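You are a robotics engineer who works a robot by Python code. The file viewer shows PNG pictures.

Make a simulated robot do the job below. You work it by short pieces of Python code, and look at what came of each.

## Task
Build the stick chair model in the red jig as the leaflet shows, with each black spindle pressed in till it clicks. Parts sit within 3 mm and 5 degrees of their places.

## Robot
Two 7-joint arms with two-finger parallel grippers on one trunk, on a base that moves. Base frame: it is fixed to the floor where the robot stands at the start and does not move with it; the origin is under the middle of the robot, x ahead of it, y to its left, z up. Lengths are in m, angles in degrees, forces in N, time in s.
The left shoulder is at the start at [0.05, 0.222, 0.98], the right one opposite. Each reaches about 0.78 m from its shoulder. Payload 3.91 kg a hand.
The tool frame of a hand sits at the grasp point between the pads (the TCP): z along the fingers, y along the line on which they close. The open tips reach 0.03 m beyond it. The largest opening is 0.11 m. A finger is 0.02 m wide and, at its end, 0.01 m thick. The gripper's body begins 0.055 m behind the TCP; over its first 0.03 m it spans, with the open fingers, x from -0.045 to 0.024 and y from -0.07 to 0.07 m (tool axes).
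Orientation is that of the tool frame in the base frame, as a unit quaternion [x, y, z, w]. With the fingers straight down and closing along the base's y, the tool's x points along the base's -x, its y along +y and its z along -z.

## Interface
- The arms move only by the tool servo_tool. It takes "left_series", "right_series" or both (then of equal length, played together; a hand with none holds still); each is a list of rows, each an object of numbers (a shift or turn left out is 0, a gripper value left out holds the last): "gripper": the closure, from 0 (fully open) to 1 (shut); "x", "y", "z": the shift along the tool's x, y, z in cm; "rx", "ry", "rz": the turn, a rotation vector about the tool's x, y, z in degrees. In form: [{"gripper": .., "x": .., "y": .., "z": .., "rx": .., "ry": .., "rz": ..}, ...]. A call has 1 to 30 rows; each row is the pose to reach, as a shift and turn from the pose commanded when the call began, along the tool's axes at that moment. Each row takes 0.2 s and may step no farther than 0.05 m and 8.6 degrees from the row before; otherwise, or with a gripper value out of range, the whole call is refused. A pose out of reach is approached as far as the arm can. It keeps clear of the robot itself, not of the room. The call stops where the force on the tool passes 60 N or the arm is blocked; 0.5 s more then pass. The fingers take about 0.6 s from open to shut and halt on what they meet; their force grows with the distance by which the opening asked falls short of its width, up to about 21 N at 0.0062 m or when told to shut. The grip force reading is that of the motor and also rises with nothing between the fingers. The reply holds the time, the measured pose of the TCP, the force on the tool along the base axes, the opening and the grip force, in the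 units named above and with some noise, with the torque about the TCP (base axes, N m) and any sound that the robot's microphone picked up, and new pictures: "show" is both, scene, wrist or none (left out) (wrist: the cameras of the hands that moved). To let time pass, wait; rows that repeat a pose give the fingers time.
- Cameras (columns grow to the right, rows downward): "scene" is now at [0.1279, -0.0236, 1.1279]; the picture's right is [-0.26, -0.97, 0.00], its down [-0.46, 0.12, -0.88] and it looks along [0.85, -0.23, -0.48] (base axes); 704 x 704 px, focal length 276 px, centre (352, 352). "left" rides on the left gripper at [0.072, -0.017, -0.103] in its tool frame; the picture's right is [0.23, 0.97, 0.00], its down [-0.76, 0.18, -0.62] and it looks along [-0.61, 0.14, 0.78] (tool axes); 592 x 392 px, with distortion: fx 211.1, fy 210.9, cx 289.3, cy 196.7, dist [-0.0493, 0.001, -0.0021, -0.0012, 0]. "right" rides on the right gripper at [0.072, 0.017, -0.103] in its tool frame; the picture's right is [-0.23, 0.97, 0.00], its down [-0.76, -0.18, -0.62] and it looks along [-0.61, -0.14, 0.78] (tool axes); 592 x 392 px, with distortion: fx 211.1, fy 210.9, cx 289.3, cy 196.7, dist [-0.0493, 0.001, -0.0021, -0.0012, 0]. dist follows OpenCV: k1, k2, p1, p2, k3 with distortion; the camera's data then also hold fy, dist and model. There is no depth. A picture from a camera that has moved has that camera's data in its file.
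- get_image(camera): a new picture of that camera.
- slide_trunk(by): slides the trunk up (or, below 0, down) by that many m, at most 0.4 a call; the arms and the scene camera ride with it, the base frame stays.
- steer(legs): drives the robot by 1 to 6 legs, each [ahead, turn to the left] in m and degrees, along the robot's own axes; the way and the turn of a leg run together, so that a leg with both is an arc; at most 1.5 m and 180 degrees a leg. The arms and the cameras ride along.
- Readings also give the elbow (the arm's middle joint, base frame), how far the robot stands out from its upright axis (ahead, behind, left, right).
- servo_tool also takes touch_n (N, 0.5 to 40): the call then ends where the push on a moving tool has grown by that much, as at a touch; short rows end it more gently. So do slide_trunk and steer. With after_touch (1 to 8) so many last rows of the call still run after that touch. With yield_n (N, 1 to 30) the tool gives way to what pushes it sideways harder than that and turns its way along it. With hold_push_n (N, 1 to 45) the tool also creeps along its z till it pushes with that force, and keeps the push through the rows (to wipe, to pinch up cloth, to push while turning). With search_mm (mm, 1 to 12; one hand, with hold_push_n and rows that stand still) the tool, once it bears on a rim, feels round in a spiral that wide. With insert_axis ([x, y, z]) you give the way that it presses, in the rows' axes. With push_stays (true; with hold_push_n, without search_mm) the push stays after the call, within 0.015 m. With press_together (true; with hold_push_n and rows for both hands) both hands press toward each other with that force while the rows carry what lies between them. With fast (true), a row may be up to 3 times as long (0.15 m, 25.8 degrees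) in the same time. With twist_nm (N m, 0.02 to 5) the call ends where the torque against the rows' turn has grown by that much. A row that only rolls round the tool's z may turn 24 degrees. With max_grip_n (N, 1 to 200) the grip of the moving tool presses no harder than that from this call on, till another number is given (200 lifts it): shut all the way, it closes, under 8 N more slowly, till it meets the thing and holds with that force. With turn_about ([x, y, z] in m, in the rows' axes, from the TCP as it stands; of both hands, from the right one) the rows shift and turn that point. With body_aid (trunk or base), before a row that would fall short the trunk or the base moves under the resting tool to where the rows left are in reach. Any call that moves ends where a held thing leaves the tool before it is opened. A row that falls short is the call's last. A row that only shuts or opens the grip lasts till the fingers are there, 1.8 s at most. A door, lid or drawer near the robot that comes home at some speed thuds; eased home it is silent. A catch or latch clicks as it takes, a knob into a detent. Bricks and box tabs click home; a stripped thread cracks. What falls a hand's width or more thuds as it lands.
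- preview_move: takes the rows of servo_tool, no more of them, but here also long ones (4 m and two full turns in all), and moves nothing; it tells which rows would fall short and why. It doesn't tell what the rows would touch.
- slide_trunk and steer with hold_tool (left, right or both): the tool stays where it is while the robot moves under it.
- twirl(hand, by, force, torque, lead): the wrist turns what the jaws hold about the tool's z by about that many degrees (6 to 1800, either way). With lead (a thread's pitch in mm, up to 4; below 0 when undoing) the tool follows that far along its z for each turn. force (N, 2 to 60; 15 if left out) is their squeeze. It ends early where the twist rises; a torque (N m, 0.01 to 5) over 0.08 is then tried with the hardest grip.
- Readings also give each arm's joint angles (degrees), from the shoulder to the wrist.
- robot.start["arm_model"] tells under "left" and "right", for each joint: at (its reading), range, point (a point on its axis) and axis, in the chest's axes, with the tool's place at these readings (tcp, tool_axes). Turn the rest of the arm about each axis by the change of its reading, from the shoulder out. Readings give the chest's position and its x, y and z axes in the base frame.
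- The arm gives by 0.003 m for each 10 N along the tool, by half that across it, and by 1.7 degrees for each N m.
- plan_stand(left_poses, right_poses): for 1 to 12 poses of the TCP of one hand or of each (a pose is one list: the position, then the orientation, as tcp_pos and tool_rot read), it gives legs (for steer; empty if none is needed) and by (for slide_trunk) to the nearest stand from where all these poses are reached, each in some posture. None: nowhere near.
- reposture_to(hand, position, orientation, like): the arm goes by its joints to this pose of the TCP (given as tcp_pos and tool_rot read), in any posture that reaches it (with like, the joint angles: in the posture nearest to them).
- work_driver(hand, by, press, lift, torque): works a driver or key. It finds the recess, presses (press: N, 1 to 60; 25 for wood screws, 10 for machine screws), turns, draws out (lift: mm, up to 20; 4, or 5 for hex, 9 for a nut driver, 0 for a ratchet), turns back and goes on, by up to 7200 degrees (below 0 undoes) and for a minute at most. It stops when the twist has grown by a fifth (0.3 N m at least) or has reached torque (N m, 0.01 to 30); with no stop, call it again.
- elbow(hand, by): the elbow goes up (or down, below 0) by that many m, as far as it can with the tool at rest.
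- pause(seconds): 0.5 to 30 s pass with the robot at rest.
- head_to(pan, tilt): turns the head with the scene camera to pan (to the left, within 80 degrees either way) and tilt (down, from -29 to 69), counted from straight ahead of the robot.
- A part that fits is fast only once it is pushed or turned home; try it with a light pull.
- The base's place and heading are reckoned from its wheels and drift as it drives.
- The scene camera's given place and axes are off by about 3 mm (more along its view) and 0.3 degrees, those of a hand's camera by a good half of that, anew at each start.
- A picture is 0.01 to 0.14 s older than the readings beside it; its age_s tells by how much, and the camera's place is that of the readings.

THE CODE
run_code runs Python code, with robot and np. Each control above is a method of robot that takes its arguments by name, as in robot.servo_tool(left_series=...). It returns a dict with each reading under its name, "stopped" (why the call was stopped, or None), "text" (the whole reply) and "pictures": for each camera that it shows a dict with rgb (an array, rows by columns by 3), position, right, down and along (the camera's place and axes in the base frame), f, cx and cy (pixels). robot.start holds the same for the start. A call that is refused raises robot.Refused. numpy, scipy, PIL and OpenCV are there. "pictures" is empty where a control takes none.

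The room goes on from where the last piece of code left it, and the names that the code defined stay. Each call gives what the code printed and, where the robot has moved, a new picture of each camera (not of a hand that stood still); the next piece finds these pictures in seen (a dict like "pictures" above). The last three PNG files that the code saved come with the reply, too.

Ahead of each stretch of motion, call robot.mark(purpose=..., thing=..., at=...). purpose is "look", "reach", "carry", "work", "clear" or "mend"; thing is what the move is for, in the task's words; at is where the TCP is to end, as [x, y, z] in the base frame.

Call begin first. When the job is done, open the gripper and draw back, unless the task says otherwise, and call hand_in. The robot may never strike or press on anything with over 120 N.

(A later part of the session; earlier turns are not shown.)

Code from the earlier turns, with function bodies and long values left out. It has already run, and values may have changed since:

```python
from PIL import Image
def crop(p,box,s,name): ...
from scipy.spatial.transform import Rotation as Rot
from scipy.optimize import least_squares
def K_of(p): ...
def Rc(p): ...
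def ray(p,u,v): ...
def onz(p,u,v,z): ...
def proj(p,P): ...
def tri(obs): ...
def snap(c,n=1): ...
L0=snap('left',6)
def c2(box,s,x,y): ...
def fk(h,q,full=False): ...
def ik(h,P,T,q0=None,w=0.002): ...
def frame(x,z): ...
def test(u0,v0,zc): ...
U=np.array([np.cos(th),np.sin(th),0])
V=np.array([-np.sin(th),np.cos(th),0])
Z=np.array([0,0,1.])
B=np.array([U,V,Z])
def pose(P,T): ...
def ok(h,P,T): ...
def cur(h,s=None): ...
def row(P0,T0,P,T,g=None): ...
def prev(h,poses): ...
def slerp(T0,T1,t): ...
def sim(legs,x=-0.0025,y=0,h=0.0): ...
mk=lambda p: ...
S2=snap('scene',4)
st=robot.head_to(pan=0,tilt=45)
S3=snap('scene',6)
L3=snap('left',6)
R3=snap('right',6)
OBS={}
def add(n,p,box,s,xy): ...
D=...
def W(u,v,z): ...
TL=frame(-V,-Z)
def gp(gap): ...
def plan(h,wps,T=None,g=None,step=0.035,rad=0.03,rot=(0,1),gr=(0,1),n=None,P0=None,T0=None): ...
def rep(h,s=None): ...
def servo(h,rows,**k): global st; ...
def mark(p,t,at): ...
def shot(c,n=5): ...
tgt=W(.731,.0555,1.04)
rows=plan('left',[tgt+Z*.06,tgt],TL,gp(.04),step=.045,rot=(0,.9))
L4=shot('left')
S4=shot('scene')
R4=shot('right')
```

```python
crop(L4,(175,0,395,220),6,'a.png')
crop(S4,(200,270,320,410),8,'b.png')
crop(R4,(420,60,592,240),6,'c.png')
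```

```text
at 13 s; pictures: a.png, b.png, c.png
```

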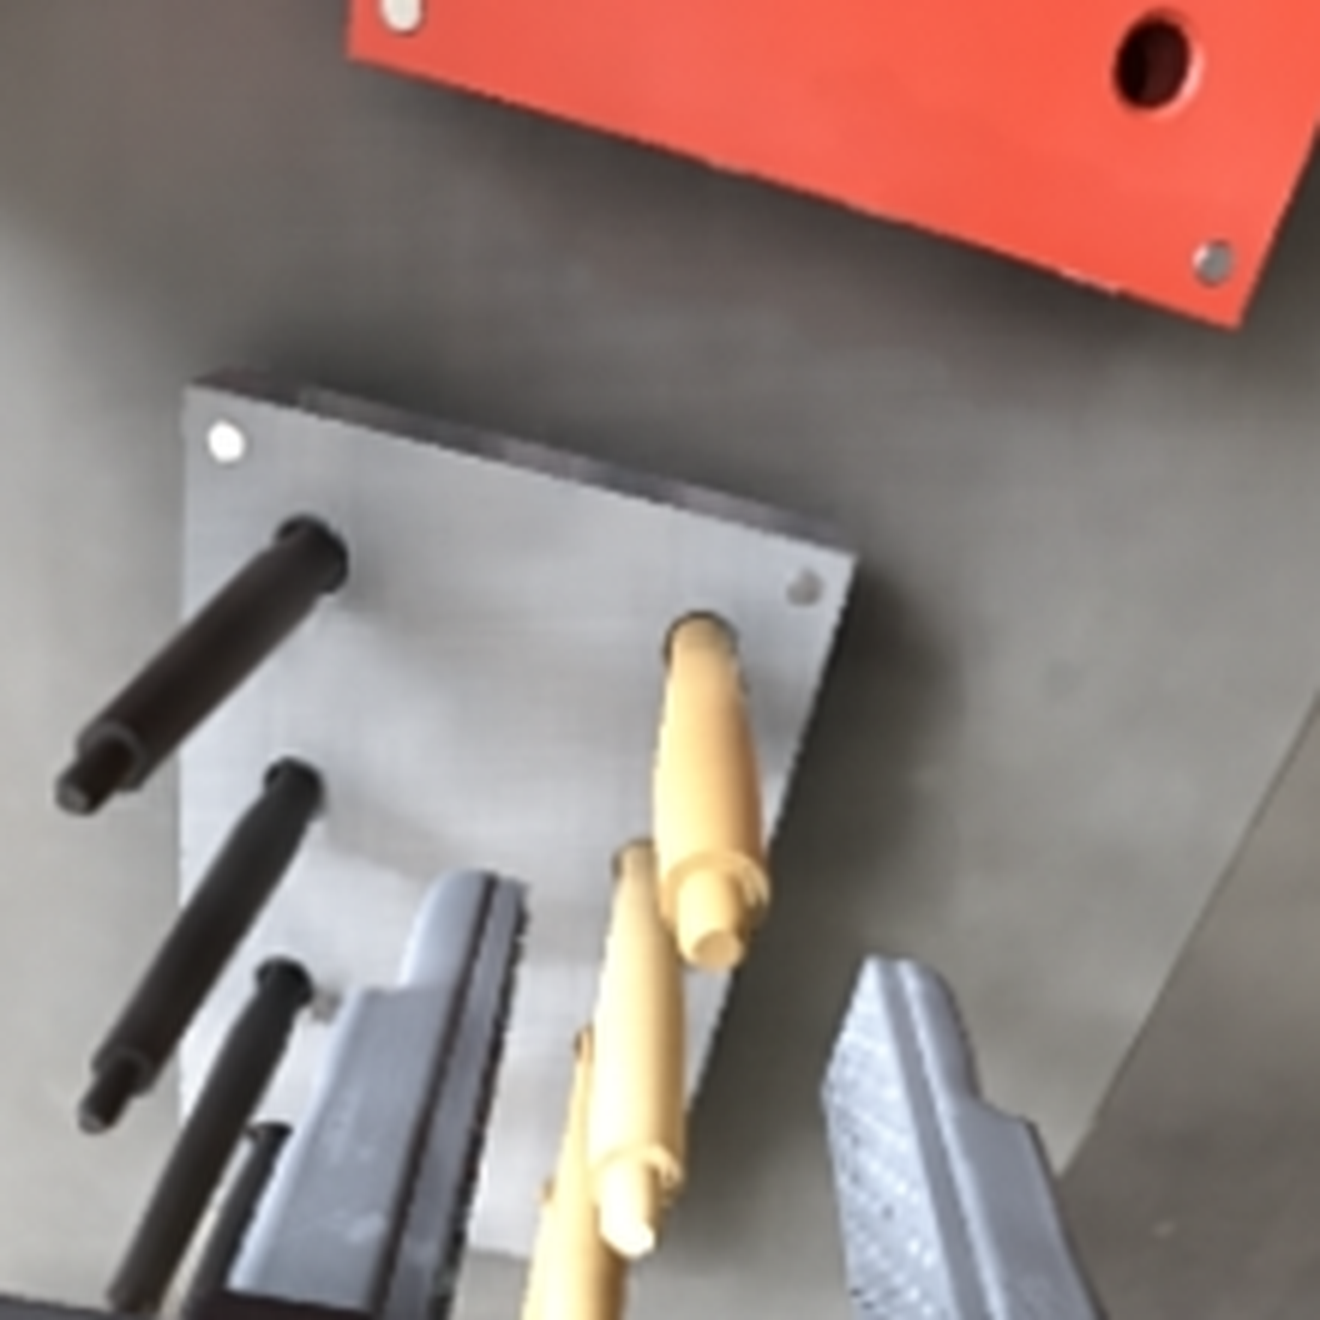

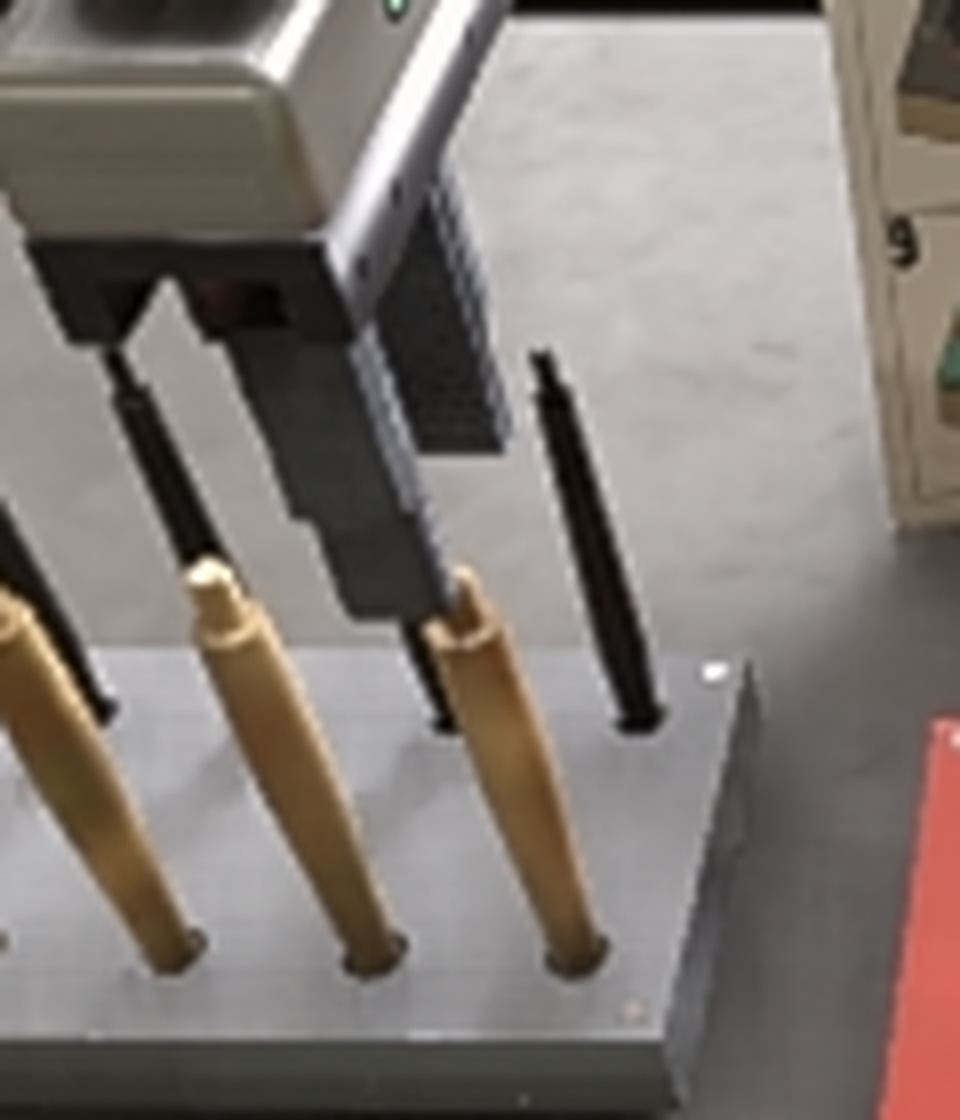

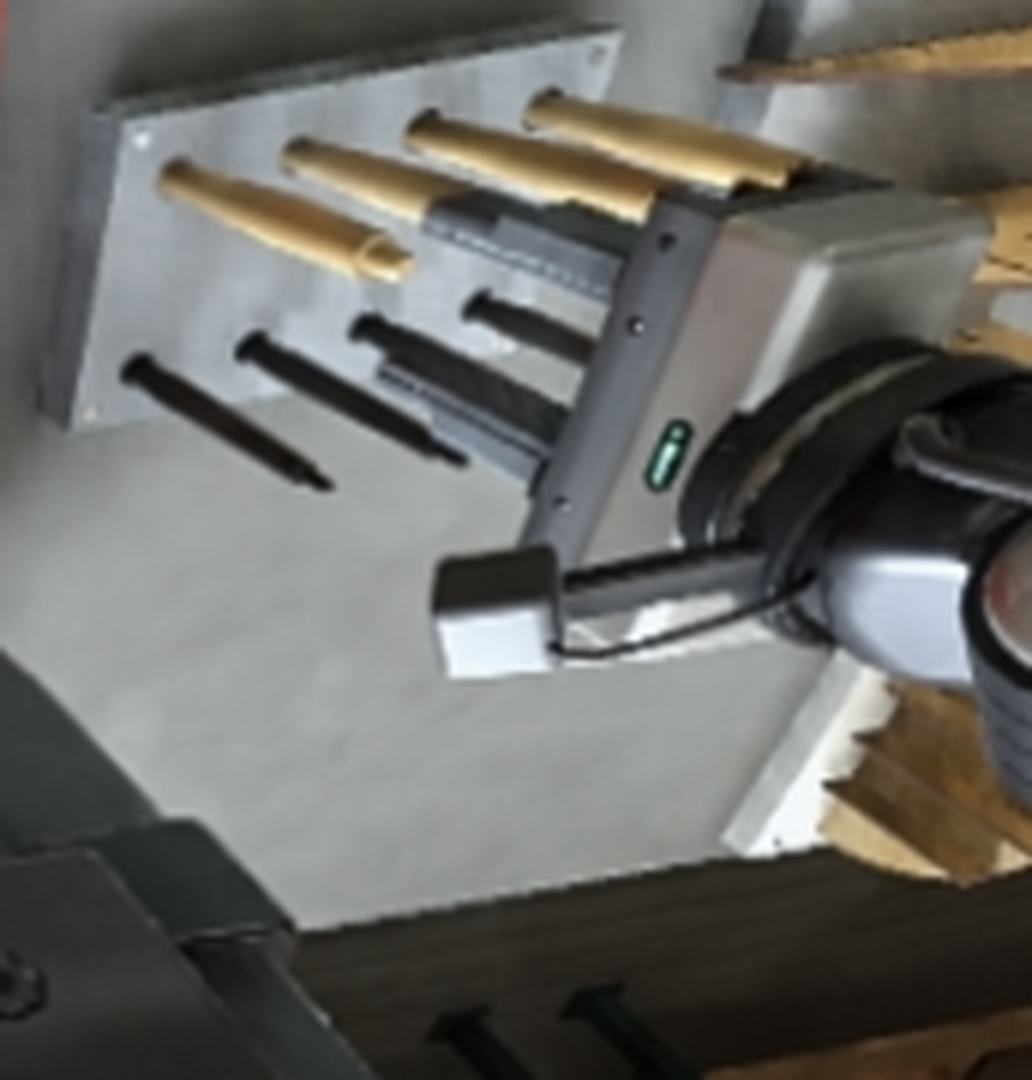

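```python
for n,xy in {'kBL':(402,10),'jFL':(1153,63),'kFL':(1213,262),'rkBR':(226,441),'rkFR':(803,585),'l4':(701,648),'s4':(311,553),'s3':(294,789),'L4':(716,947),'L3':(634,1240),'S4':(75,795),'S3':(94,1117)}.items(): add(n,L4,(175,0),6,xy)
CAL={c:np.zeros(6) for c in ('scene','left','right')}
def cal(p,c=None,e=None):
    c=CAL[p['cam']] if c is None else c
    if e is None: e=p.get('e',0)
    c=c+e
    R=Rc(p);u,_,vt=np.linalg.svd(R);R=u@vt
    q=dict(p);q['position']=np.array(p['position'])+R@c[:3]*1e-3
    R=R@Rot.from_rotvec(np.radians(c[3:])).as_matrix();q['right'],q['down'],q['along']=R.T;return q
PT={}
GROUPS=[['jFL','jFR','jBL','jBR'],['kFL','kFR','kBL','kBR']]
def ba(names=None,verbose=True,extra=None):
    names=[n for n in (names or OBS) if len(OBS[n])>=2];cams=list(CAL)
    pics=list({id(o[0]):o[0] for n in names for o in OBS[n]}.values())
    per=[(p,[i for i,n in enumerate(names) for o in OBS[n] if o[0] is p],np.array([o[1:3] for n in names for o in OBS[n] if o[0] is p])) for p in pics]
    X0=np.array([tri([(cal(o[0]),o[1],o[2]) for o in OBS[n]])[0] for n in names])*1e3
    k=18+6*len(pics)
    def f(x):
        X=x[k:].reshape(-1,3)*1e-3;r=[]
        for j,(p,idx,uv) in enumerate(per):
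            i=cams.index(p['cam']);r.append(((proj(cal(p,x[6*i:6*i+6],x[18+6*j:24+6*j]),X[idx])-uv)/.25).ravel())
        r.append(x[:18]/np.array([3,3,5,.3,.3,.3]+[1.7,1.7,2.5,.22,.22,.18]*2))
        r.append(x[18:k]/np.tile([.25,.25,.25,.04,.04,.04],len(pics)))
        for g in GROUPS:
            z=np.array([X[names.index(n),2] for n in g if n in names]);r.append((z-z.mean())/.0002 if len(z) else [])
        if extra: r.append(extra(dict(zip(names,X))))
        return np.concatenate(r)
    s=least_squares(f,np.r_[np.concatenate([CAL[c] for c in cams]),np.zeros(6*len(pics)),X0.ravel()],loss='soft_l1',f_scale=2,max_nfev=25,x_scale='jac')
    for i,c in enumerate(cams):CAL[c]=s.x[6*i:6*i+6];print(c,CAL[c])
    for j,p in enumerate(pics):p['e']=s.x[18+6*j:24+6*j]
    sd=np.sqrt(np.diag(np.linalg.inv(s.jac.T@s.jac)))[k:].reshape(-1,3)
    print('rms',np.sqrt(np.mean(s.fun**2)))
    for n,X,d in zip(names,s.x[k:].reshape(-1,3)*1e-3,sd):
        PT[n]=X
        if verbose is True or n in (verbose or []):print(n,B@X,d.round(1),len(OBS[n]))
ba()
```

```text
scene [ 0.6264 -2.557  -2.1294 -0.2166 -0.0095  0.1302]
left [ 1.2535 -2.9304 -0.4071 -0.2058  0.0325 -0.0398]
right [ 2.6745  0.3795 -0.8371  0.2356  0.1971  0.0742]
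rms 0.7599717969133473
jFL [ 0.6778 -0.0552  0.8686] [0.6 0.6 2.1] 4
jFR [ 0.677  -0.1631  0.8686] [0.7 0.8 2.1] 3
jBL [ 0.7723 -0.0758  0.8686] [0.7 0.7 2.1] 3
jBR [ 0.7715 -0.1443  0.8686] [0.8 0.8 2.1] 3
kFL [ 0.6554 -0.0319  0.8692] [0.6 0.6 2.1] 4
kFR [ 0.6542 -0.1854  0.8692] [0.8 0.8 2.1] 3
kBL [ 0.7987 -0.0326  0.8693] [0.6 0.6 2.1] 4
kBR [ 0.7981 -0.1874  0.8693] [0.8 0.9 2.1] 3
rkBR [0.8241 0.0374 0.8701] [0.8 0.6 2.5] 4
rkFR [0.711  0.0383 0.8694] [0.6 0.6 2.2] 4
rkFL [0.7117 0.2207 0.8703] [1.  1.  2.4] 3
L1 [0.7285 0.2039 0.9976] [0.8 0.8 2. ] 3
L2 [0.7284 0.1544 0.9967] [0.8 0.8 2. ] 3
L3 [0.7278 0.1044 0.9974] [0.6 0.6 1.9] 4
L4 [0.7278 0.0547 0.9966] [0.6 0.6 1.8] 4
S1 [0.8072 0.2029 0.994 ] [1.  0.9 2.1] 3
S2 [0.8076 0.1541 0.9926] [0.9 0.8 2.1] 3
S3 [0.808  0.1046 0.9916] [0.8 0.7 2. ] 4
S4 [0.8075 0.0546 0.9919] [0.8 0.6 2. ] 4
l1 [0.7286 0.2046 0.8709] [1.  1.  2.4] 3
l2 [0.728  0.1547 0.8716] [0.9 0.8 2.4] 3
l3 [0.7283 0.1051 0.8708] [0.9 0.7 2.4] 3
l4 [0.7279 0.0547 0.8704] [0.6 0.6 2.2] 4
s1 [0.807  0.201  0.8743] [1.2 1.1 2.6] 3
s3 [0.8078 0.1044 0.8697] [0.8 0.7 2.4] 4
s4 [0.8068 0.0539 0.8712] [0.7 0.6 2.4] 4
at 13 s; pictures: none, as the robot has not moved
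```

```python
from PIL import ImageDraw
def over(p,box,s,name,lines=(),pts=(),gain=1):
    a=p['rgb'].astype(float)
    if gain!=1:a=255*(a/255)**(1/gain)
    im=Image.fromarray(a.astype(np.uint8)).crop(box);im=im.resize((int(im.width*s),int(im.height*s)),Image.BICUBIC);d=ImageDraw.Draw(im);q=cal(p)
    for L in lines:
        uv=(proj(q,L)-box[:2])*s;d.line([tuple(x) for x in uv],fill=(0,255,0),width=1)
    for P in pts:
        x,y=(proj(q,P)[0]-box[:2])*s;d.line([(x-6,y),(x+6,y)],fill=(0,255,255));d.line([(x,y-6),(x,y+6)],fill=(0,255,255))
    im.save(name);return im
def circ(C,r,T=None):
    T=np.eye(3) if T is None else T
    return np.array([C+r*(T[:,0]*np.cos(a)+T[:,1]*np.sin(a)) for a in np.linspace(0,2*np.pi,33)])
P,T=L4['tcp'];g=.0389/2
fl=[np.array([P+T@np.array(x) for x in [(.01,s*g,-.03),(.01,s*g,.03),(-.01,s*g,.03),(-.01,s*g,-.03)]]) for s in(1,-1)]
over(L4,(175,0,395,220),6,'a.png',fl+[circ(PT['jFL'],.006),circ(PT['L4']-Z*.014,.008),circ(PT['L4'],.003),circ(PT['S4']-Z*.014,.0055),circ(PT['l4'],.007),circ(PT['s4'],.006)])
```

```text
at 13 s; pictures: a.png
```

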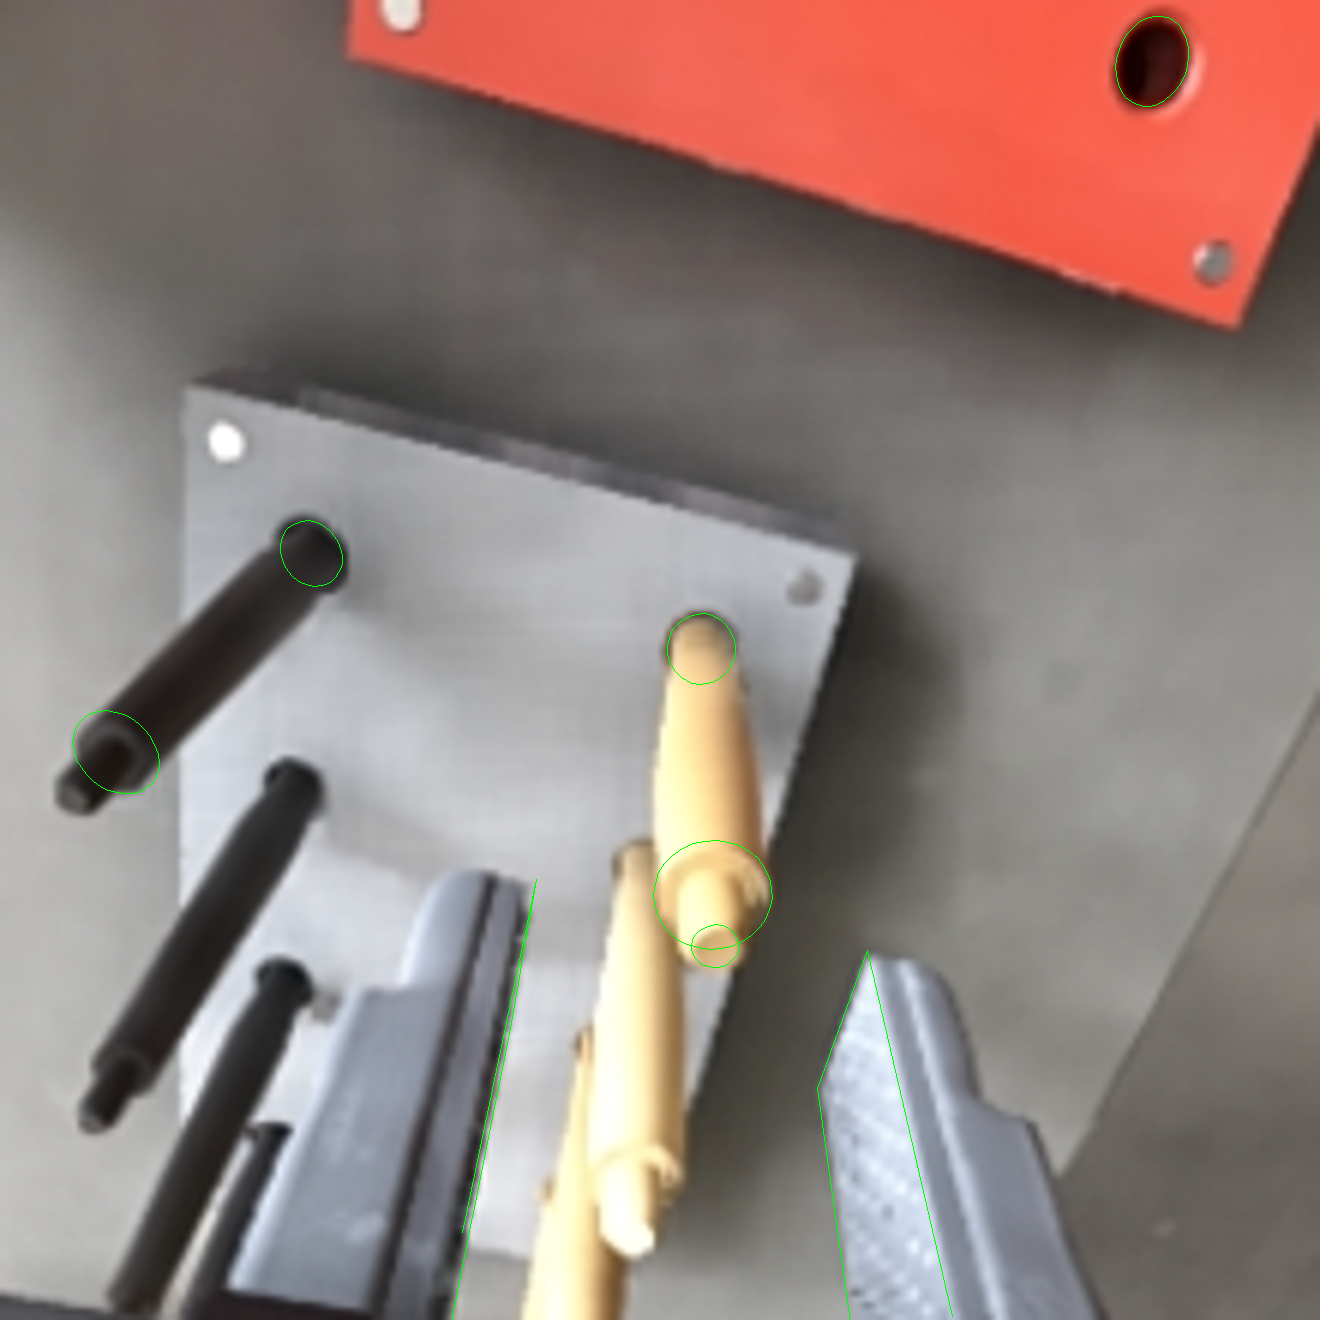

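```python
tgt=W(.7278,.0547,.955)
mark('reach','first leg',tgt)
rows=plan('left',[tgt+Z*.05,tgt],TL,step=.025)
rows.append(dict(rows[-1],gripper=1.0))
servo('left',rows)
G1=cur('left')
L5=shot('left');S5=shot('scene')
over(L5,(150,0,430,260),5,'a.png',pts=[PT[n] for n in ('rkBR','rkFR','l4','s4','S4','S3','kFL','kBL')])
```

```text
left t 14.8 uvz [0.7293 0.0545 0.9536] zaxis [ 0.0056  0.0005 -1.    ] xaxis [-0.0002 -1.     -0.0005] F [ 0.547 -0.202  0.6  ] M [-0.0178 -0.0135  0.04  ] gap 0.0157 grip 20.9 stop None
   > left joints allow a turn about the tool's z of: [140.0, -210.0]
at 15 s; pictures: scene, left, a.png
```

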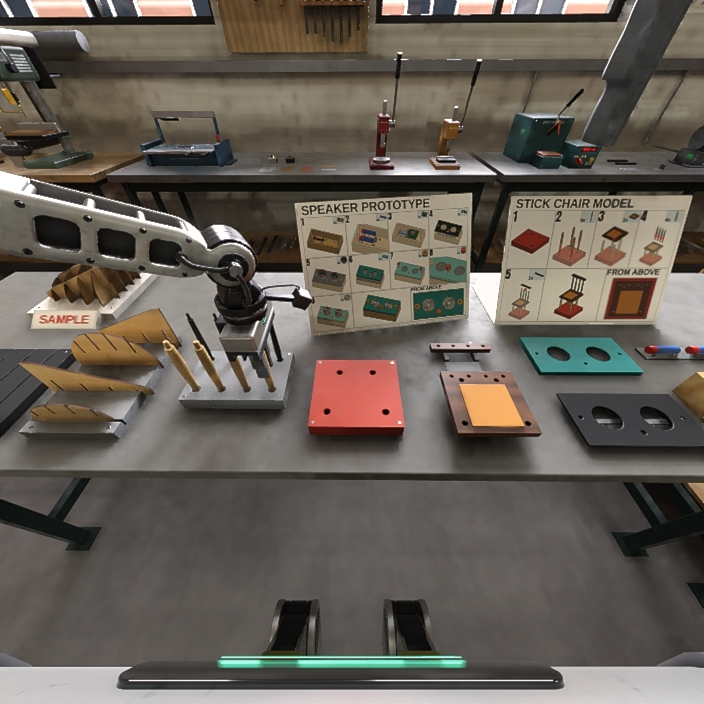

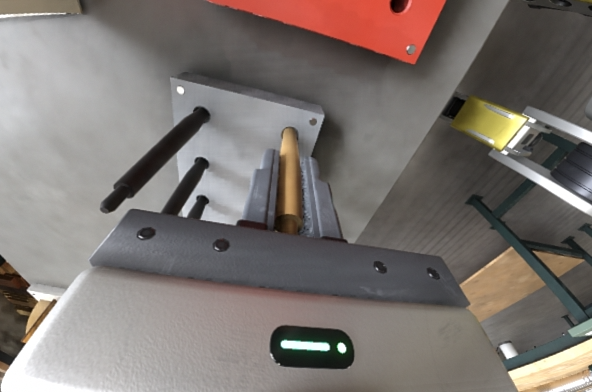

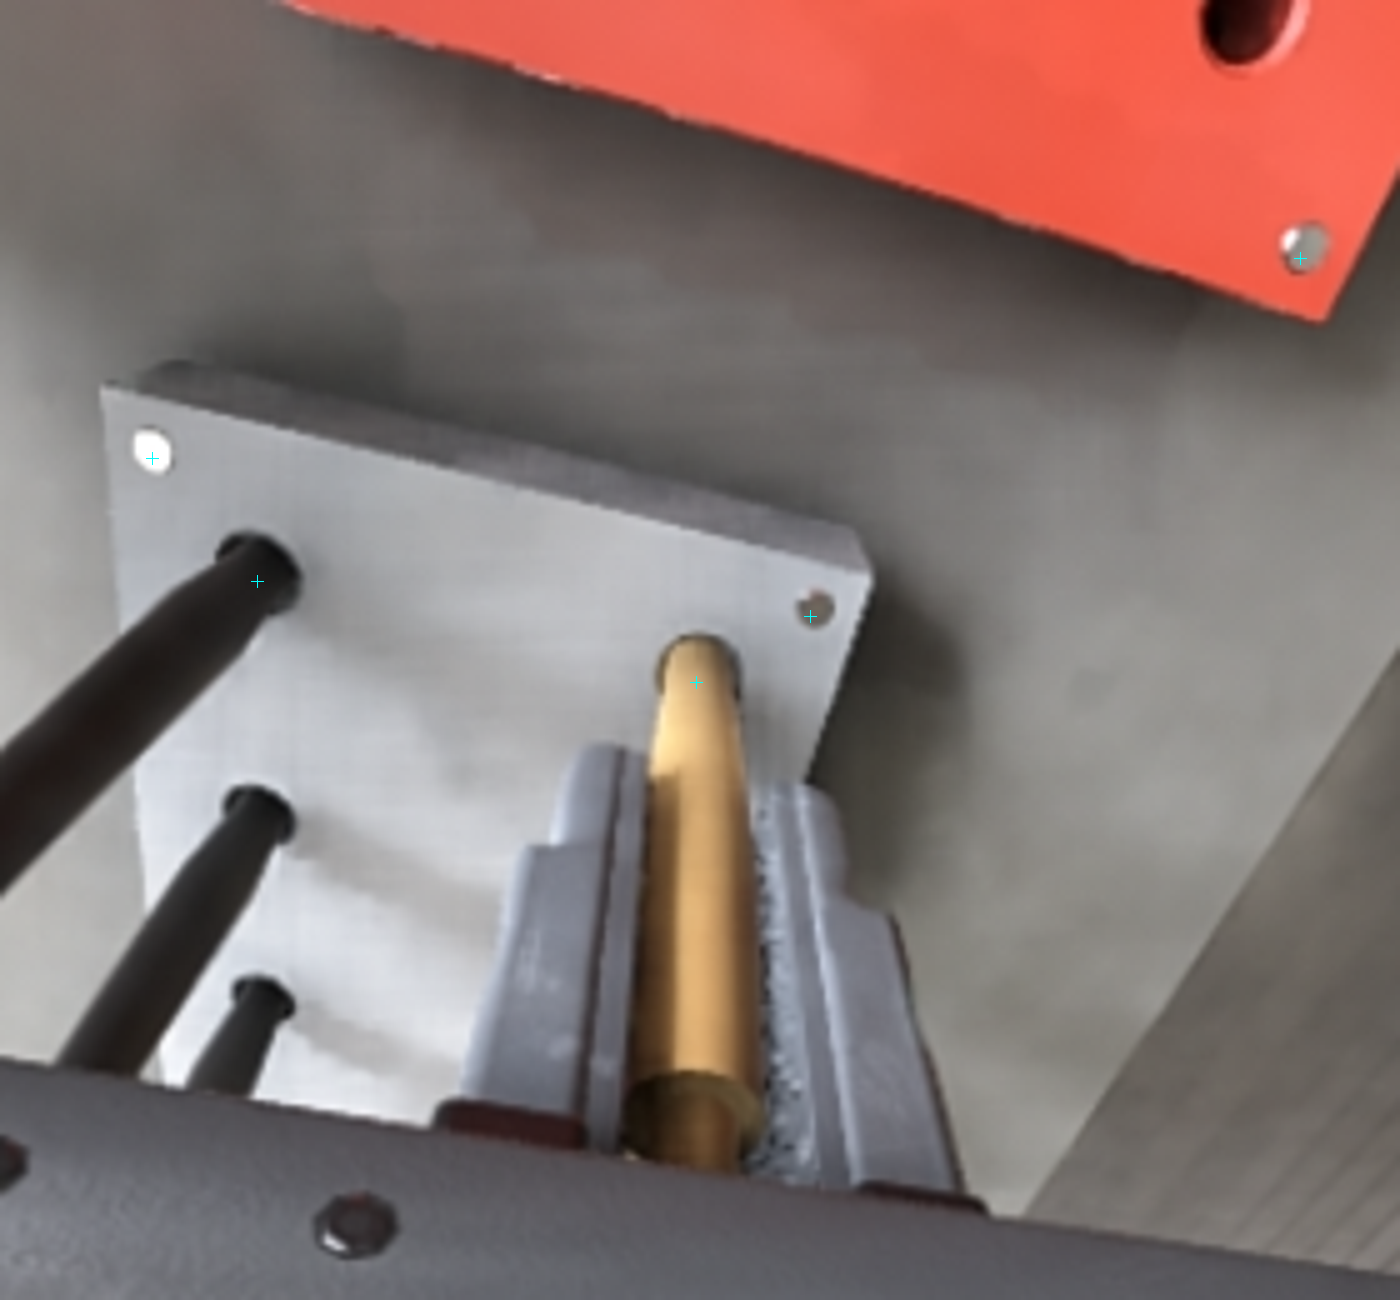

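```python
for n,xy in {'kFL':(1305,247),'rkBR':(153,450),'rkFR':(815,609),'l4':(698,676),'s4':(258,574),'s3':(258,817),'s2':(263,1000)}.items(): add(n,L5,(150,0),5,xy)
L0['tcp']=cur('left',robot.start)
for p in (L0,L4,L5):
    P,T=p['tcp'];print(T.T@(p['position']-P),np.degrees(Rot.from_matrix(T.T@Rc(p)).as_rotvec()))
GROUPS=[['jFL','jFR','jBL','jBR'],['kFL','kFR','kBL','kBR'],['l1','l2','l3','l4','s3','s4'],['rkBR','rkFR','rkFL']]
ba(verbose=['jFL','jFR','jBL','jBR','l4','L4','s4'])
P,T=cur('left')
h=B@PT['jBR'];tgt=W(h[0],h[1],.992)
mark('carry','first leg',tgt)
rows=plan('left',[W(.7285,.0545,1.012),W(h[0],h[1],1.012),tgt],TL,rad=[.02,.03],step=.03)
servo('left',rows)
L6=shot('left');S6=shot('scene');R6=shot('right')
over(L6,(190,20,430,220),6,'a.png',pts=[PT[n] for n in PT if n[0] in 'jk'])
over(S6,(300,310,420,440),8,'b.png',pts=[PT[n] for n in PT if n[0] in 'jk'])
over(R6,(320,50,440,180),8,'c.png',pts=[PT[n] for n in PT if n[0] in 'jk'])
```

```text
[ 0.0735 -0.0163 -0.1032] [-32.4462 -25.9651  73.7681]
[ 0.0716 -0.0181 -0.1029] [-32.5181 -25.7446  73.7517]
[ 0.0731 -0.0165 -0.1038] [-32.4477 -25.8419  73.5606]
scene [ 0.7693 -2.7184 -1.9749 -0.2292  0.0057  0.1009]
left [ 0.9721 -2.5163  0.005  -0.1498  0.0327 -0.0316]
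right [ 2.7635  0.4206 -0.8214  0.2188  0.1643  0.057 ]
rms 0.7576874829345733
jFL [ 0.678  -0.0555  0.8685] [0.6 0.6 1.9] 4
jFR [ 0.6772 -0.1634  0.8684] [0.7 0.7 1.9] 3
jBL [ 0.7725 -0.0761  0.8684] [0.7 0.7 1.9] 3
jBR [ 0.7716 -0.1446  0.8685] [0.8 0.7 1.9] 3
L4 [0.7279 0.0545 0.9964] [0.6 0.6 1.7] 4
l4 [0.7281 0.0544 0.8703] [0.5 0.5 1.9] 5
s4 [0.807  0.0538 0.8704] [0.6 0.6 1.9] 5
left t 17.7 uvz [ 0.7703 -0.145   0.9948] zaxis [-0.0013 -0.0015 -1.    ] xaxis [ 0.0026 -1.      0.0015] F [-1.1126  0.5022 -0.4   ] M [ 0.0295  0.0056 -0.03  ] gap 0.0157 grip 21.2 stop None
   > left joints allow a turn about the tool's z of: [140.0, -220.0]
at 18 s; pictures: scene, left, a.png, b.png, c.png
```

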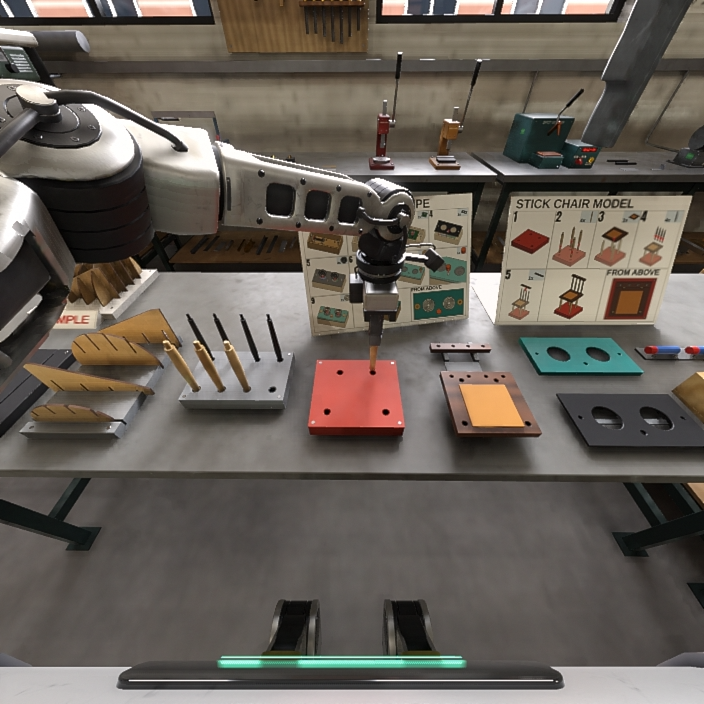

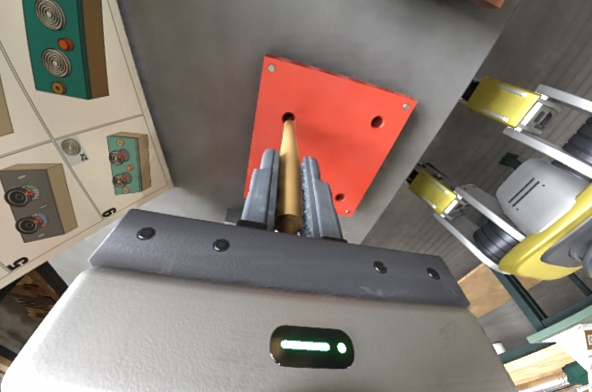

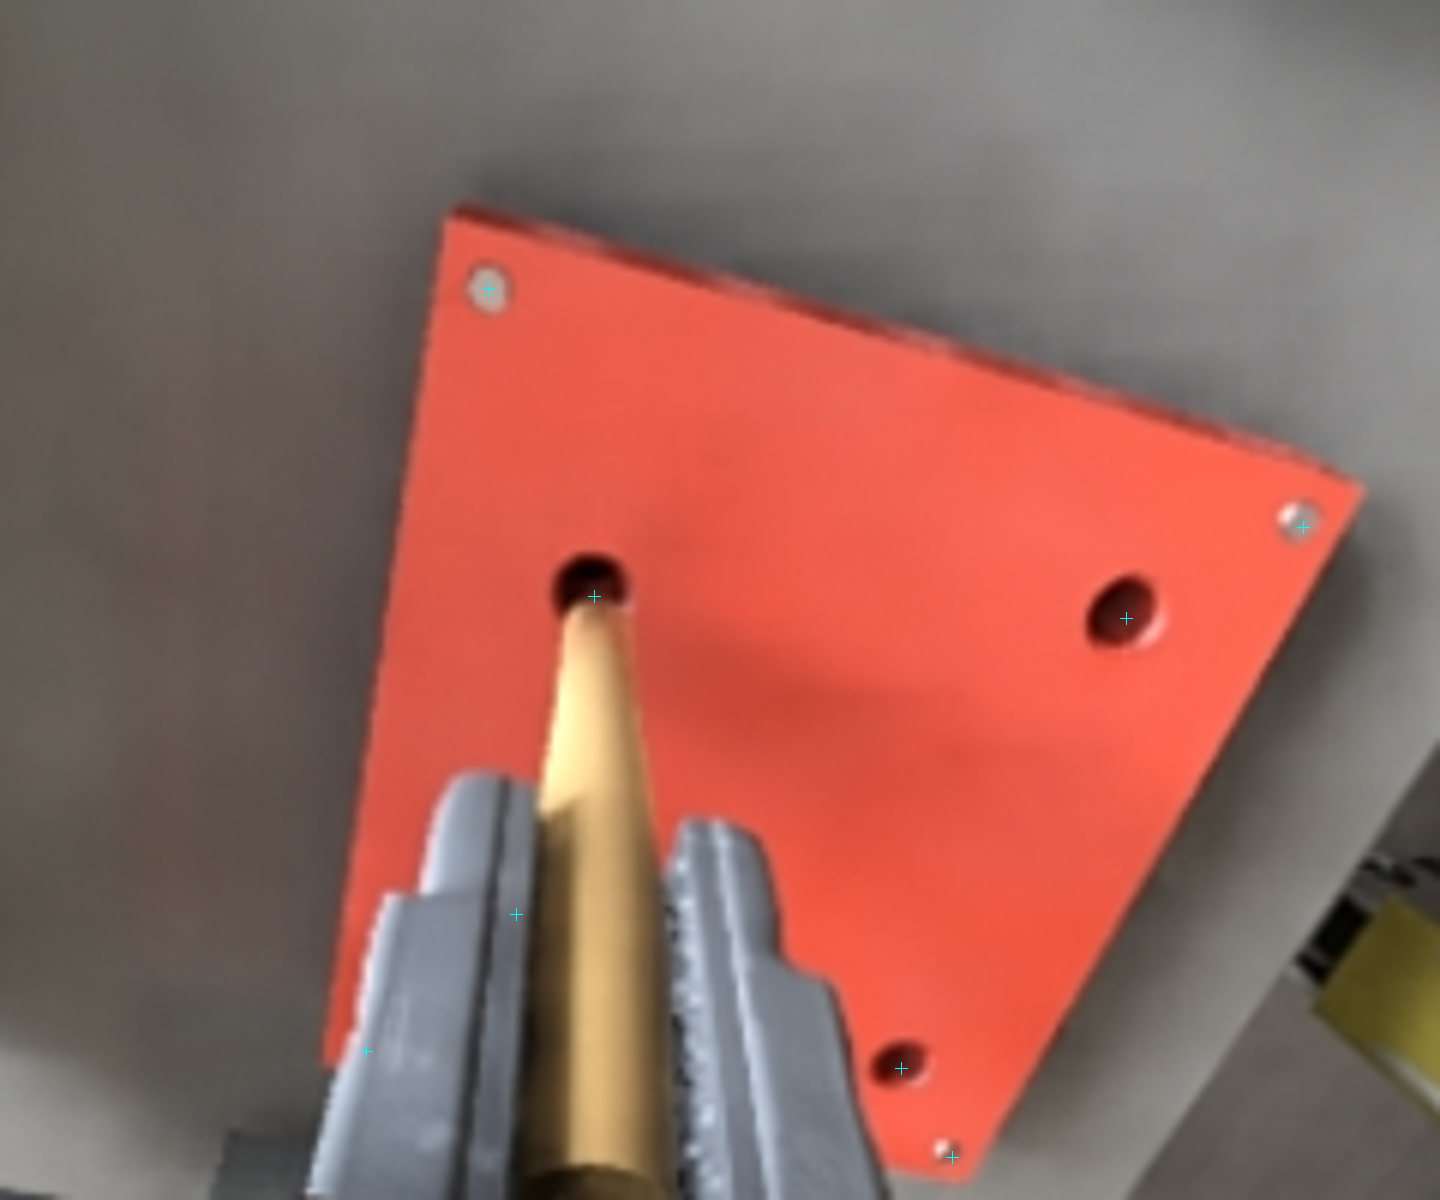

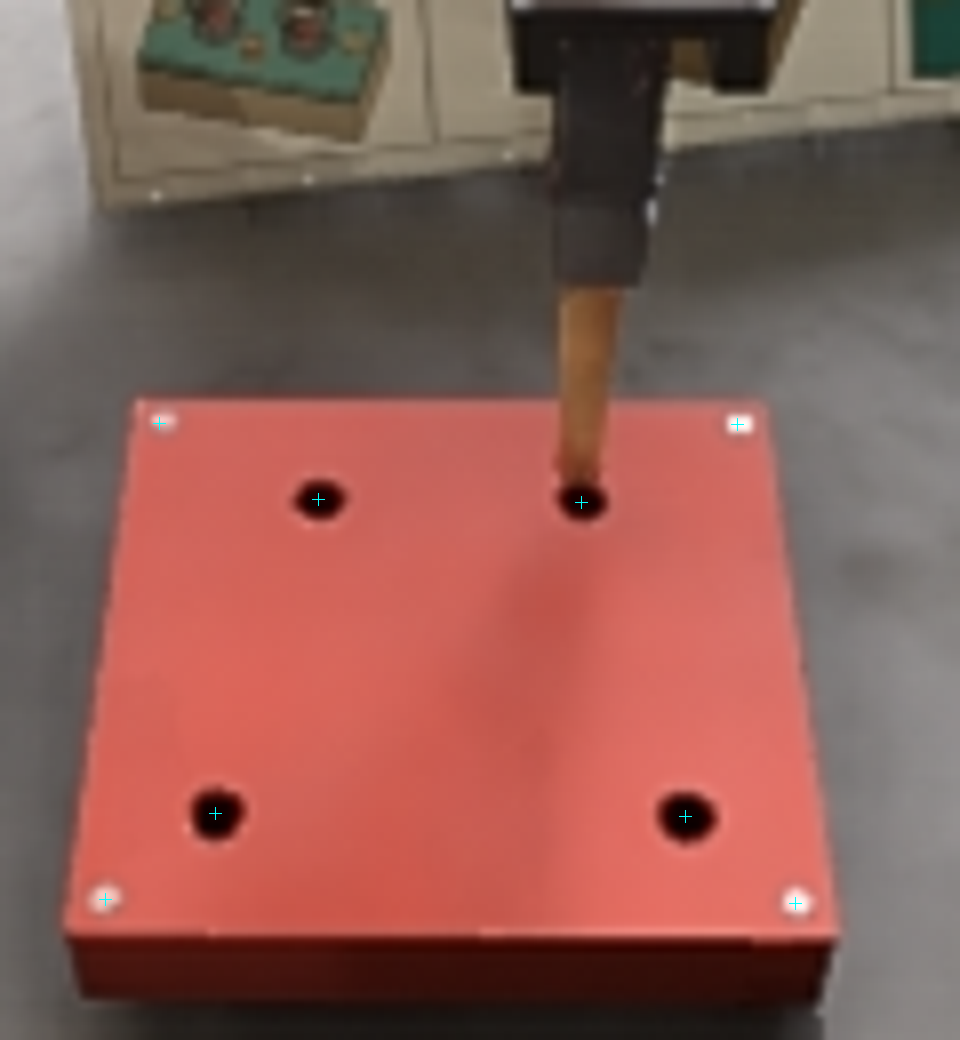

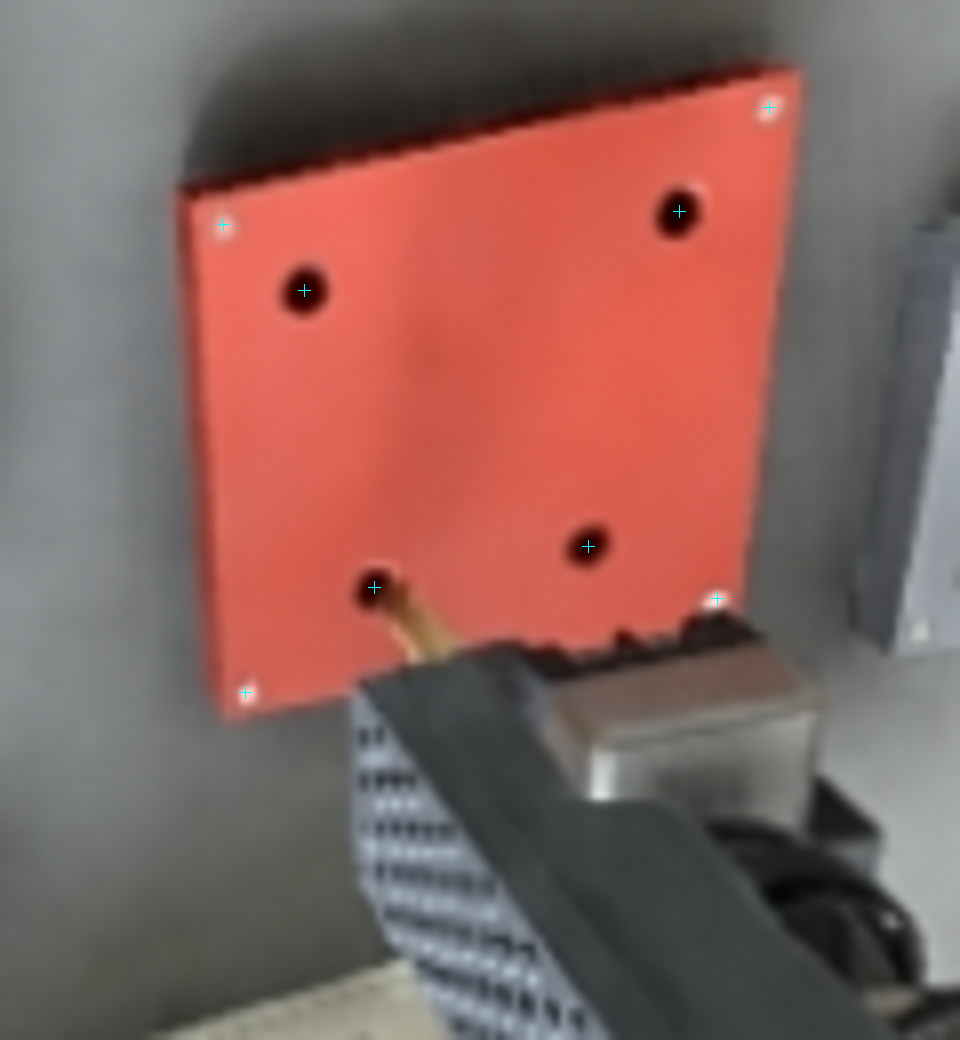

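```python
P,T=cur('left')
for p in [L6,seen['left']]+[snap('left') for i in range(4)]:
    print(B@p['position'],T.T@(p['position']-P),np.degrees(Rot.from_matrix(T.T@Rc(p)).as_rotvec()))
print(robot.preview_move(left_series=[{'z':0.1}]))
print([B@p['position'] for p in (S3,S4,S5,S6)]);print([B@p['position'] for p in (R3,R4,R6)])
print(st['text']);print(st['left_tcp_pos'],st['left_tool_rot'])
```

```text
[ 0.7891 -0.2159  1.0964] [ 0.0711 -0.0185 -0.1015] [-32.417  -25.9355  73.8869]
[ 0.7891 -0.2159  1.0964] [ 0.0711 -0.0185 -0.1015] [-32.417  -25.9355  73.8869]
[ 0.7891 -0.2159  1.0964] [ 0.0711 -0.0185 -0.1015] [-32.417  -25.9355  73.8869]
[ 0.7891 -0.2159  1.0964] [ 0.0711 -0.0185 -0.1015] [-32.417  -25.9355  73.8869]
[ 0.7891 -0.2159  1.0964] [ 0.0711 -0.0185 -0.1015] [-32.417  -25.9355  73.8869]
[ 0.7891 -0.2159  1.0964] [ 0.0711 -0.0185 -0.1015] [-32.417  -25.9355  73.8869]
{'stopped': None, 'text': 'every row is in reach', 'every row is in reach': '', 'pictures': {}}
[array([ 0.3988, -0.1011,  1.3023]), array([ 0.3988, -0.1011,  1.3022]), array([ 0.3988, -0.1011,  1.3025]), array([ 0.3987, -0.101 ,  1.303 ])]
[array([ 0.5437, -0.3029,  1.4081]), array([ 0.5438, -0.3028,  1.4081]), array([ 0.5437, -0.3027,  1.4081])]
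time_s: 17.7
left_tcp_pos: [0.73, -0.2855, 0.9948]
left_tool_rot: [-0.639, 0.769, 0.0, -0.001]
left_ft_force: [-1.0, 0.7, -0.4]
left_moment: [0.03, 0.0, -0.03]
left_finger_gap: 0.0157
left_grip_force: 21.2
left_joint angles: [106.1, -2.9, -116.1, 64.4, -62.8, 74.1, -30.3]
left_elbow: [0.618, -0.0252, 1.2549]
right_tcp_pos: [0.5457, -0.4286, 1.3038]
right_tool_rot: [0.092, 0.996, 0.0, 0.0]
right_ft_force: [-0.3, 0.6, -0.2]
right_moment: [-0.01, 0.03, -0.01]
right_finger_gap: 0.1096
right_grip_force: 0.1
right_joint angles: [144.3, 45.6, -99.6, 94.7, -48.0, 115.3, -124.4]
right_elbow: [0.355, -0.5973, 1.3565]
left joints allow a turn about the tool's z of: [140.0, -220.0]
trunk travel left (down, up): [-0.422, 0.061]
robot x, y, heading: [0.253, -0.1479, -10.7]
stands out: [0.549, 0.293, 0.293, 0.488]
chest position: [0.2538, -0.1506, 1.1801]
chest axes: [[0.9828, -0.1846, 0.0001], [0.1846, 0.9828, 0.0], [0.0, 0.0, 1.0]]
head pan, tilt: [0.0, 45.1]
[0.73, -0.2855, 0.9948] [-0.639, 0.769, 0.0, -0.001]
at 18 s; pictures: scene
```

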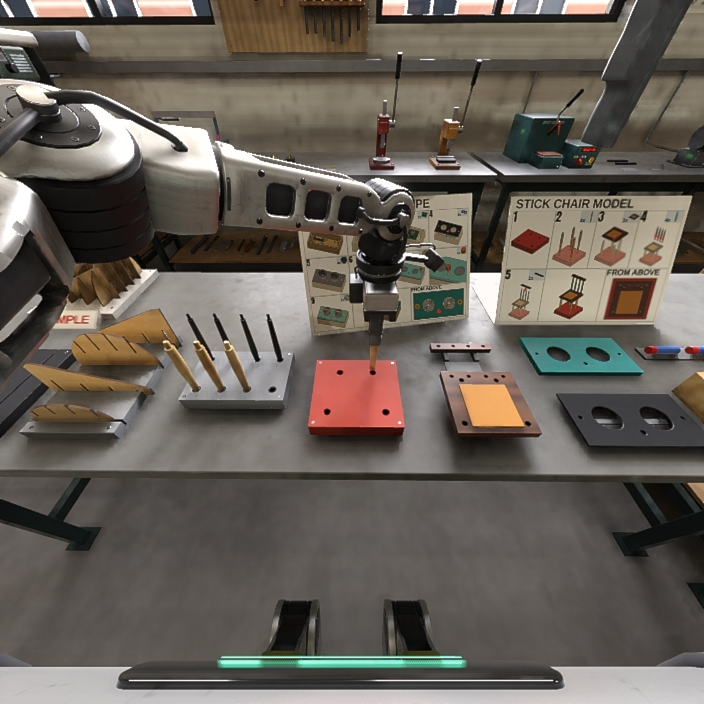

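```python
for n,xy in {'kBR':(488,289),'kFR':(1298,521),'jFR':(1126,615),'jFL':(901,1066),'kFL':(947,1151),'jBR':(593,591)}.items(): add(n,L6,(190,20),6,xy)
ba(verbose=['jFL','jFR','jBL','jBR','l4','L4','L3','L2','L1','s4'])
MT={'left':(np.array([.072,-.017,-.103]),Rot.from_rotvec(np.radians([-32.45,-25.87,73.74])).as_matrix()),'right':(np.array([.072,.017,-.103]),None)}
Rm=MT['left'][1];MT['right']=(MT['right'][0],np.diag([1,-1,1])@Rm@np.diag([-1,1,1]))
def ctcp(p):
    t,Rm=MT[p['cam']];T=Rot.from_matrix(Rc(p)@Rm.T).as_matrix();return p['position']-T@t,T
for p in (L4,L5,L6,R6):
    P,T=ctcp(p);print(B@P,B@T[:,2],'read',B@p['tcp'][0],B@p['tcp'][1][:,2])
from scipy.ndimage import map_coordinates,gaussian_filter1d
def edges(p,A,Bp,r,ts,win=.003):
    # centre of a round stick's outline at points between A and Bp
    q=cal(p);out=[];img=p['rgb'].astype(float)
    for i,t in enumerate(ts):
        C=A+(Bp-A)*t;a=(Bp-A)/np.linalg.norm(Bp-A);n=np.cross(a,C-q['position']);n/=np.linalg.norm(n)
        rr=r[0]+(r[1]-r[0])*t
        s=np.arange(-rr-win-.002,rr+win+.002,.0001);pr=0
        for dz in np.linspace(-.003,.003,7):
            uv=proj(q,C+a*dz+s[:,None]*n)-.5
            pr=pr+np.array([map_coordinates(img[...,c],[uv[:,1],uv[:,0]],order=1) for c in range(3)])/7
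        px=np.linalg.norm(uv[1]-uv[0])
        g=np.linalg.norm(gaussian_filter1d(pr,.6/px,axis=1,order=1),axis=0)
        e=[s[np.argmax(g*(abs(s-k*rr)<win))] for k in(-1,1)]
        out.append((C+n*np.mean(e),n,e[1]-e[0],np.mean(e)))
    return out
def fitaxis(ps,A,Bp,r,ts=np.linspace(0,1,5),win=.003,v=True):
    o=[]
    for p in ps:
        e=edges(p,A,Bp,r,ts,win);o+=e
        if v:print(p['cam'],'n',(B@e[0][1]).round(2),'off',np.array([x[3] for x in e])*1e3,'w',np.array([x[2] for x in e])*1e3)
    return o
H=PT['jBR']
o=fitaxis([L6,S6],H+Z*.02,H+Z*.07,(.005,.007))
```

```text
scene [ 1.4986 -2.692  -1.8374 -0.2269 -0.0575  0.0792]
left [ 0.4822 -2.8114 -0.1623 -0.227   0.0961 -0.0647]
right [ 2.0771  0.6796 -0.4704  0.2052  0.215   0.036 ]
rms 0.7757451639305405
jFL [ 0.6783 -0.0556  0.8681] [0.5 0.5 1.8] 5
jFR [ 0.6774 -0.1637  0.8681] [0.6 0.6 1.8] 4
jBL [ 0.7729 -0.0762  0.868 ] [0.6 0.6 1.8] 3
jBR [ 0.7722 -0.1449  0.868 ] [0.6 0.6 1.8] 4
L1 [0.7289 0.2038 0.9969] [0.8 0.8 1.9] 3
L2 [0.7289 0.1543 0.996 ] [0.8 0.7 1.8] 3
L3 [0.7283 0.1043 0.9968] [0.6 0.6 1.7] 4
L4 [0.7283 0.0545 0.996 ] [0.6 0.5 1.7] 4
l4 [0.7285 0.0544 0.8698] [0.5 0.5 1.9] 5
s4 [0.8076 0.054  0.8698] [0.5 0.5 1.9] 5
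[0.7326 0.0553 1.0381] [-0.0051  0.0017 -1.    ] read [0.7317 0.055  1.0382] [-0.0031  0.0025 -1.    ]
[0.7286 0.0534 0.9544] [ 0.0063  0.0006 -1.    ] read [0.7293 0.0545 0.9536] [ 0.0056  0.0005 -1.    ]
[ 0.772  -0.1441  0.9933] [-0.0011 -0.0014 -1.    ] read [ 0.7703 -0.145   0.9948] [-0.0013 -0.0015 -1.    ]
[ 0.6158 -0.3197  1.3052] [ 0.0007 -0.0017 -1.    ] read [ 0.6158 -0.3198  1.3038] [ 0.  0. -1.]
left n [-0.97 -0.22  0.  ] off [-1.35 -1.15 -1.1  -1.1  -1.15] w [ 6.9  7.5  8.4  9.4 10.5]
scene n [0.11 0.99 0.  ] off [1.75 1.4  1.9  1.7  2.1 ] w [10.5 11.6 12.2 13.8 14. ]
at 18 s; pictures: none, as the robot has not moved
```

```python
def now(h):
    p=snap(h);p['cam']=h;return ctcp(p)
def cplan(h,wps,T=None,g=None,**k):
    P0,T0=now(h);return plan(h,wps,T,g,P0=P0,T0=T0,**k)
def servo(h,rows,**k):
    global st
    st=robot.servo_tool(**{h+'_series':rows},**k);rep(h);P,T=now(h);print('   true',B@P,B@T[:,2],B@T[:,0]);return st
a=W(.7722,-.1458,0)
mark('carry','first leg',a+Z*.953)
servo('left',cplan('left',[a+Z*.989,a+Z*.950],TL,rad=.002,step=.006),touch_n=6)
L7=shot('left');over(L7,(190,20,430,220),5,'a.png',pts=[PT[n] for n in PT if n[0] in 'jk'])
```

```text
left t 20.5 uvz [ 0.7706 -0.1464  0.9545] zaxis [ 0.0015 -0.0013 -1.    ] xaxis [ 0.0026 -1.      0.0013] F [1.0252 0.499  0.7   ] M [ 0.005  -0.0805 -0.01  ] gap 0.0156 grip 20.6 stop stopped in row 10 (left hand): the force on the tool changed by as much as was asked; the commanded pose now lies on the row's line, as far along as the tool got
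   > left joints allow a turn about the tool's z of: [140.0, -210.0]
   > stopped in row 10 (left hand): the force on the tool changed by as much as was asked; the commanded pose now lies on the row's line, as far along as the tool got
   true [ 0.77   -0.1453  0.955 ] [ 0.     -0.0015 -1.    ] [ 0.0016 -1.      0.0015]
at 20 s; pictures: scene, left, a.png
```

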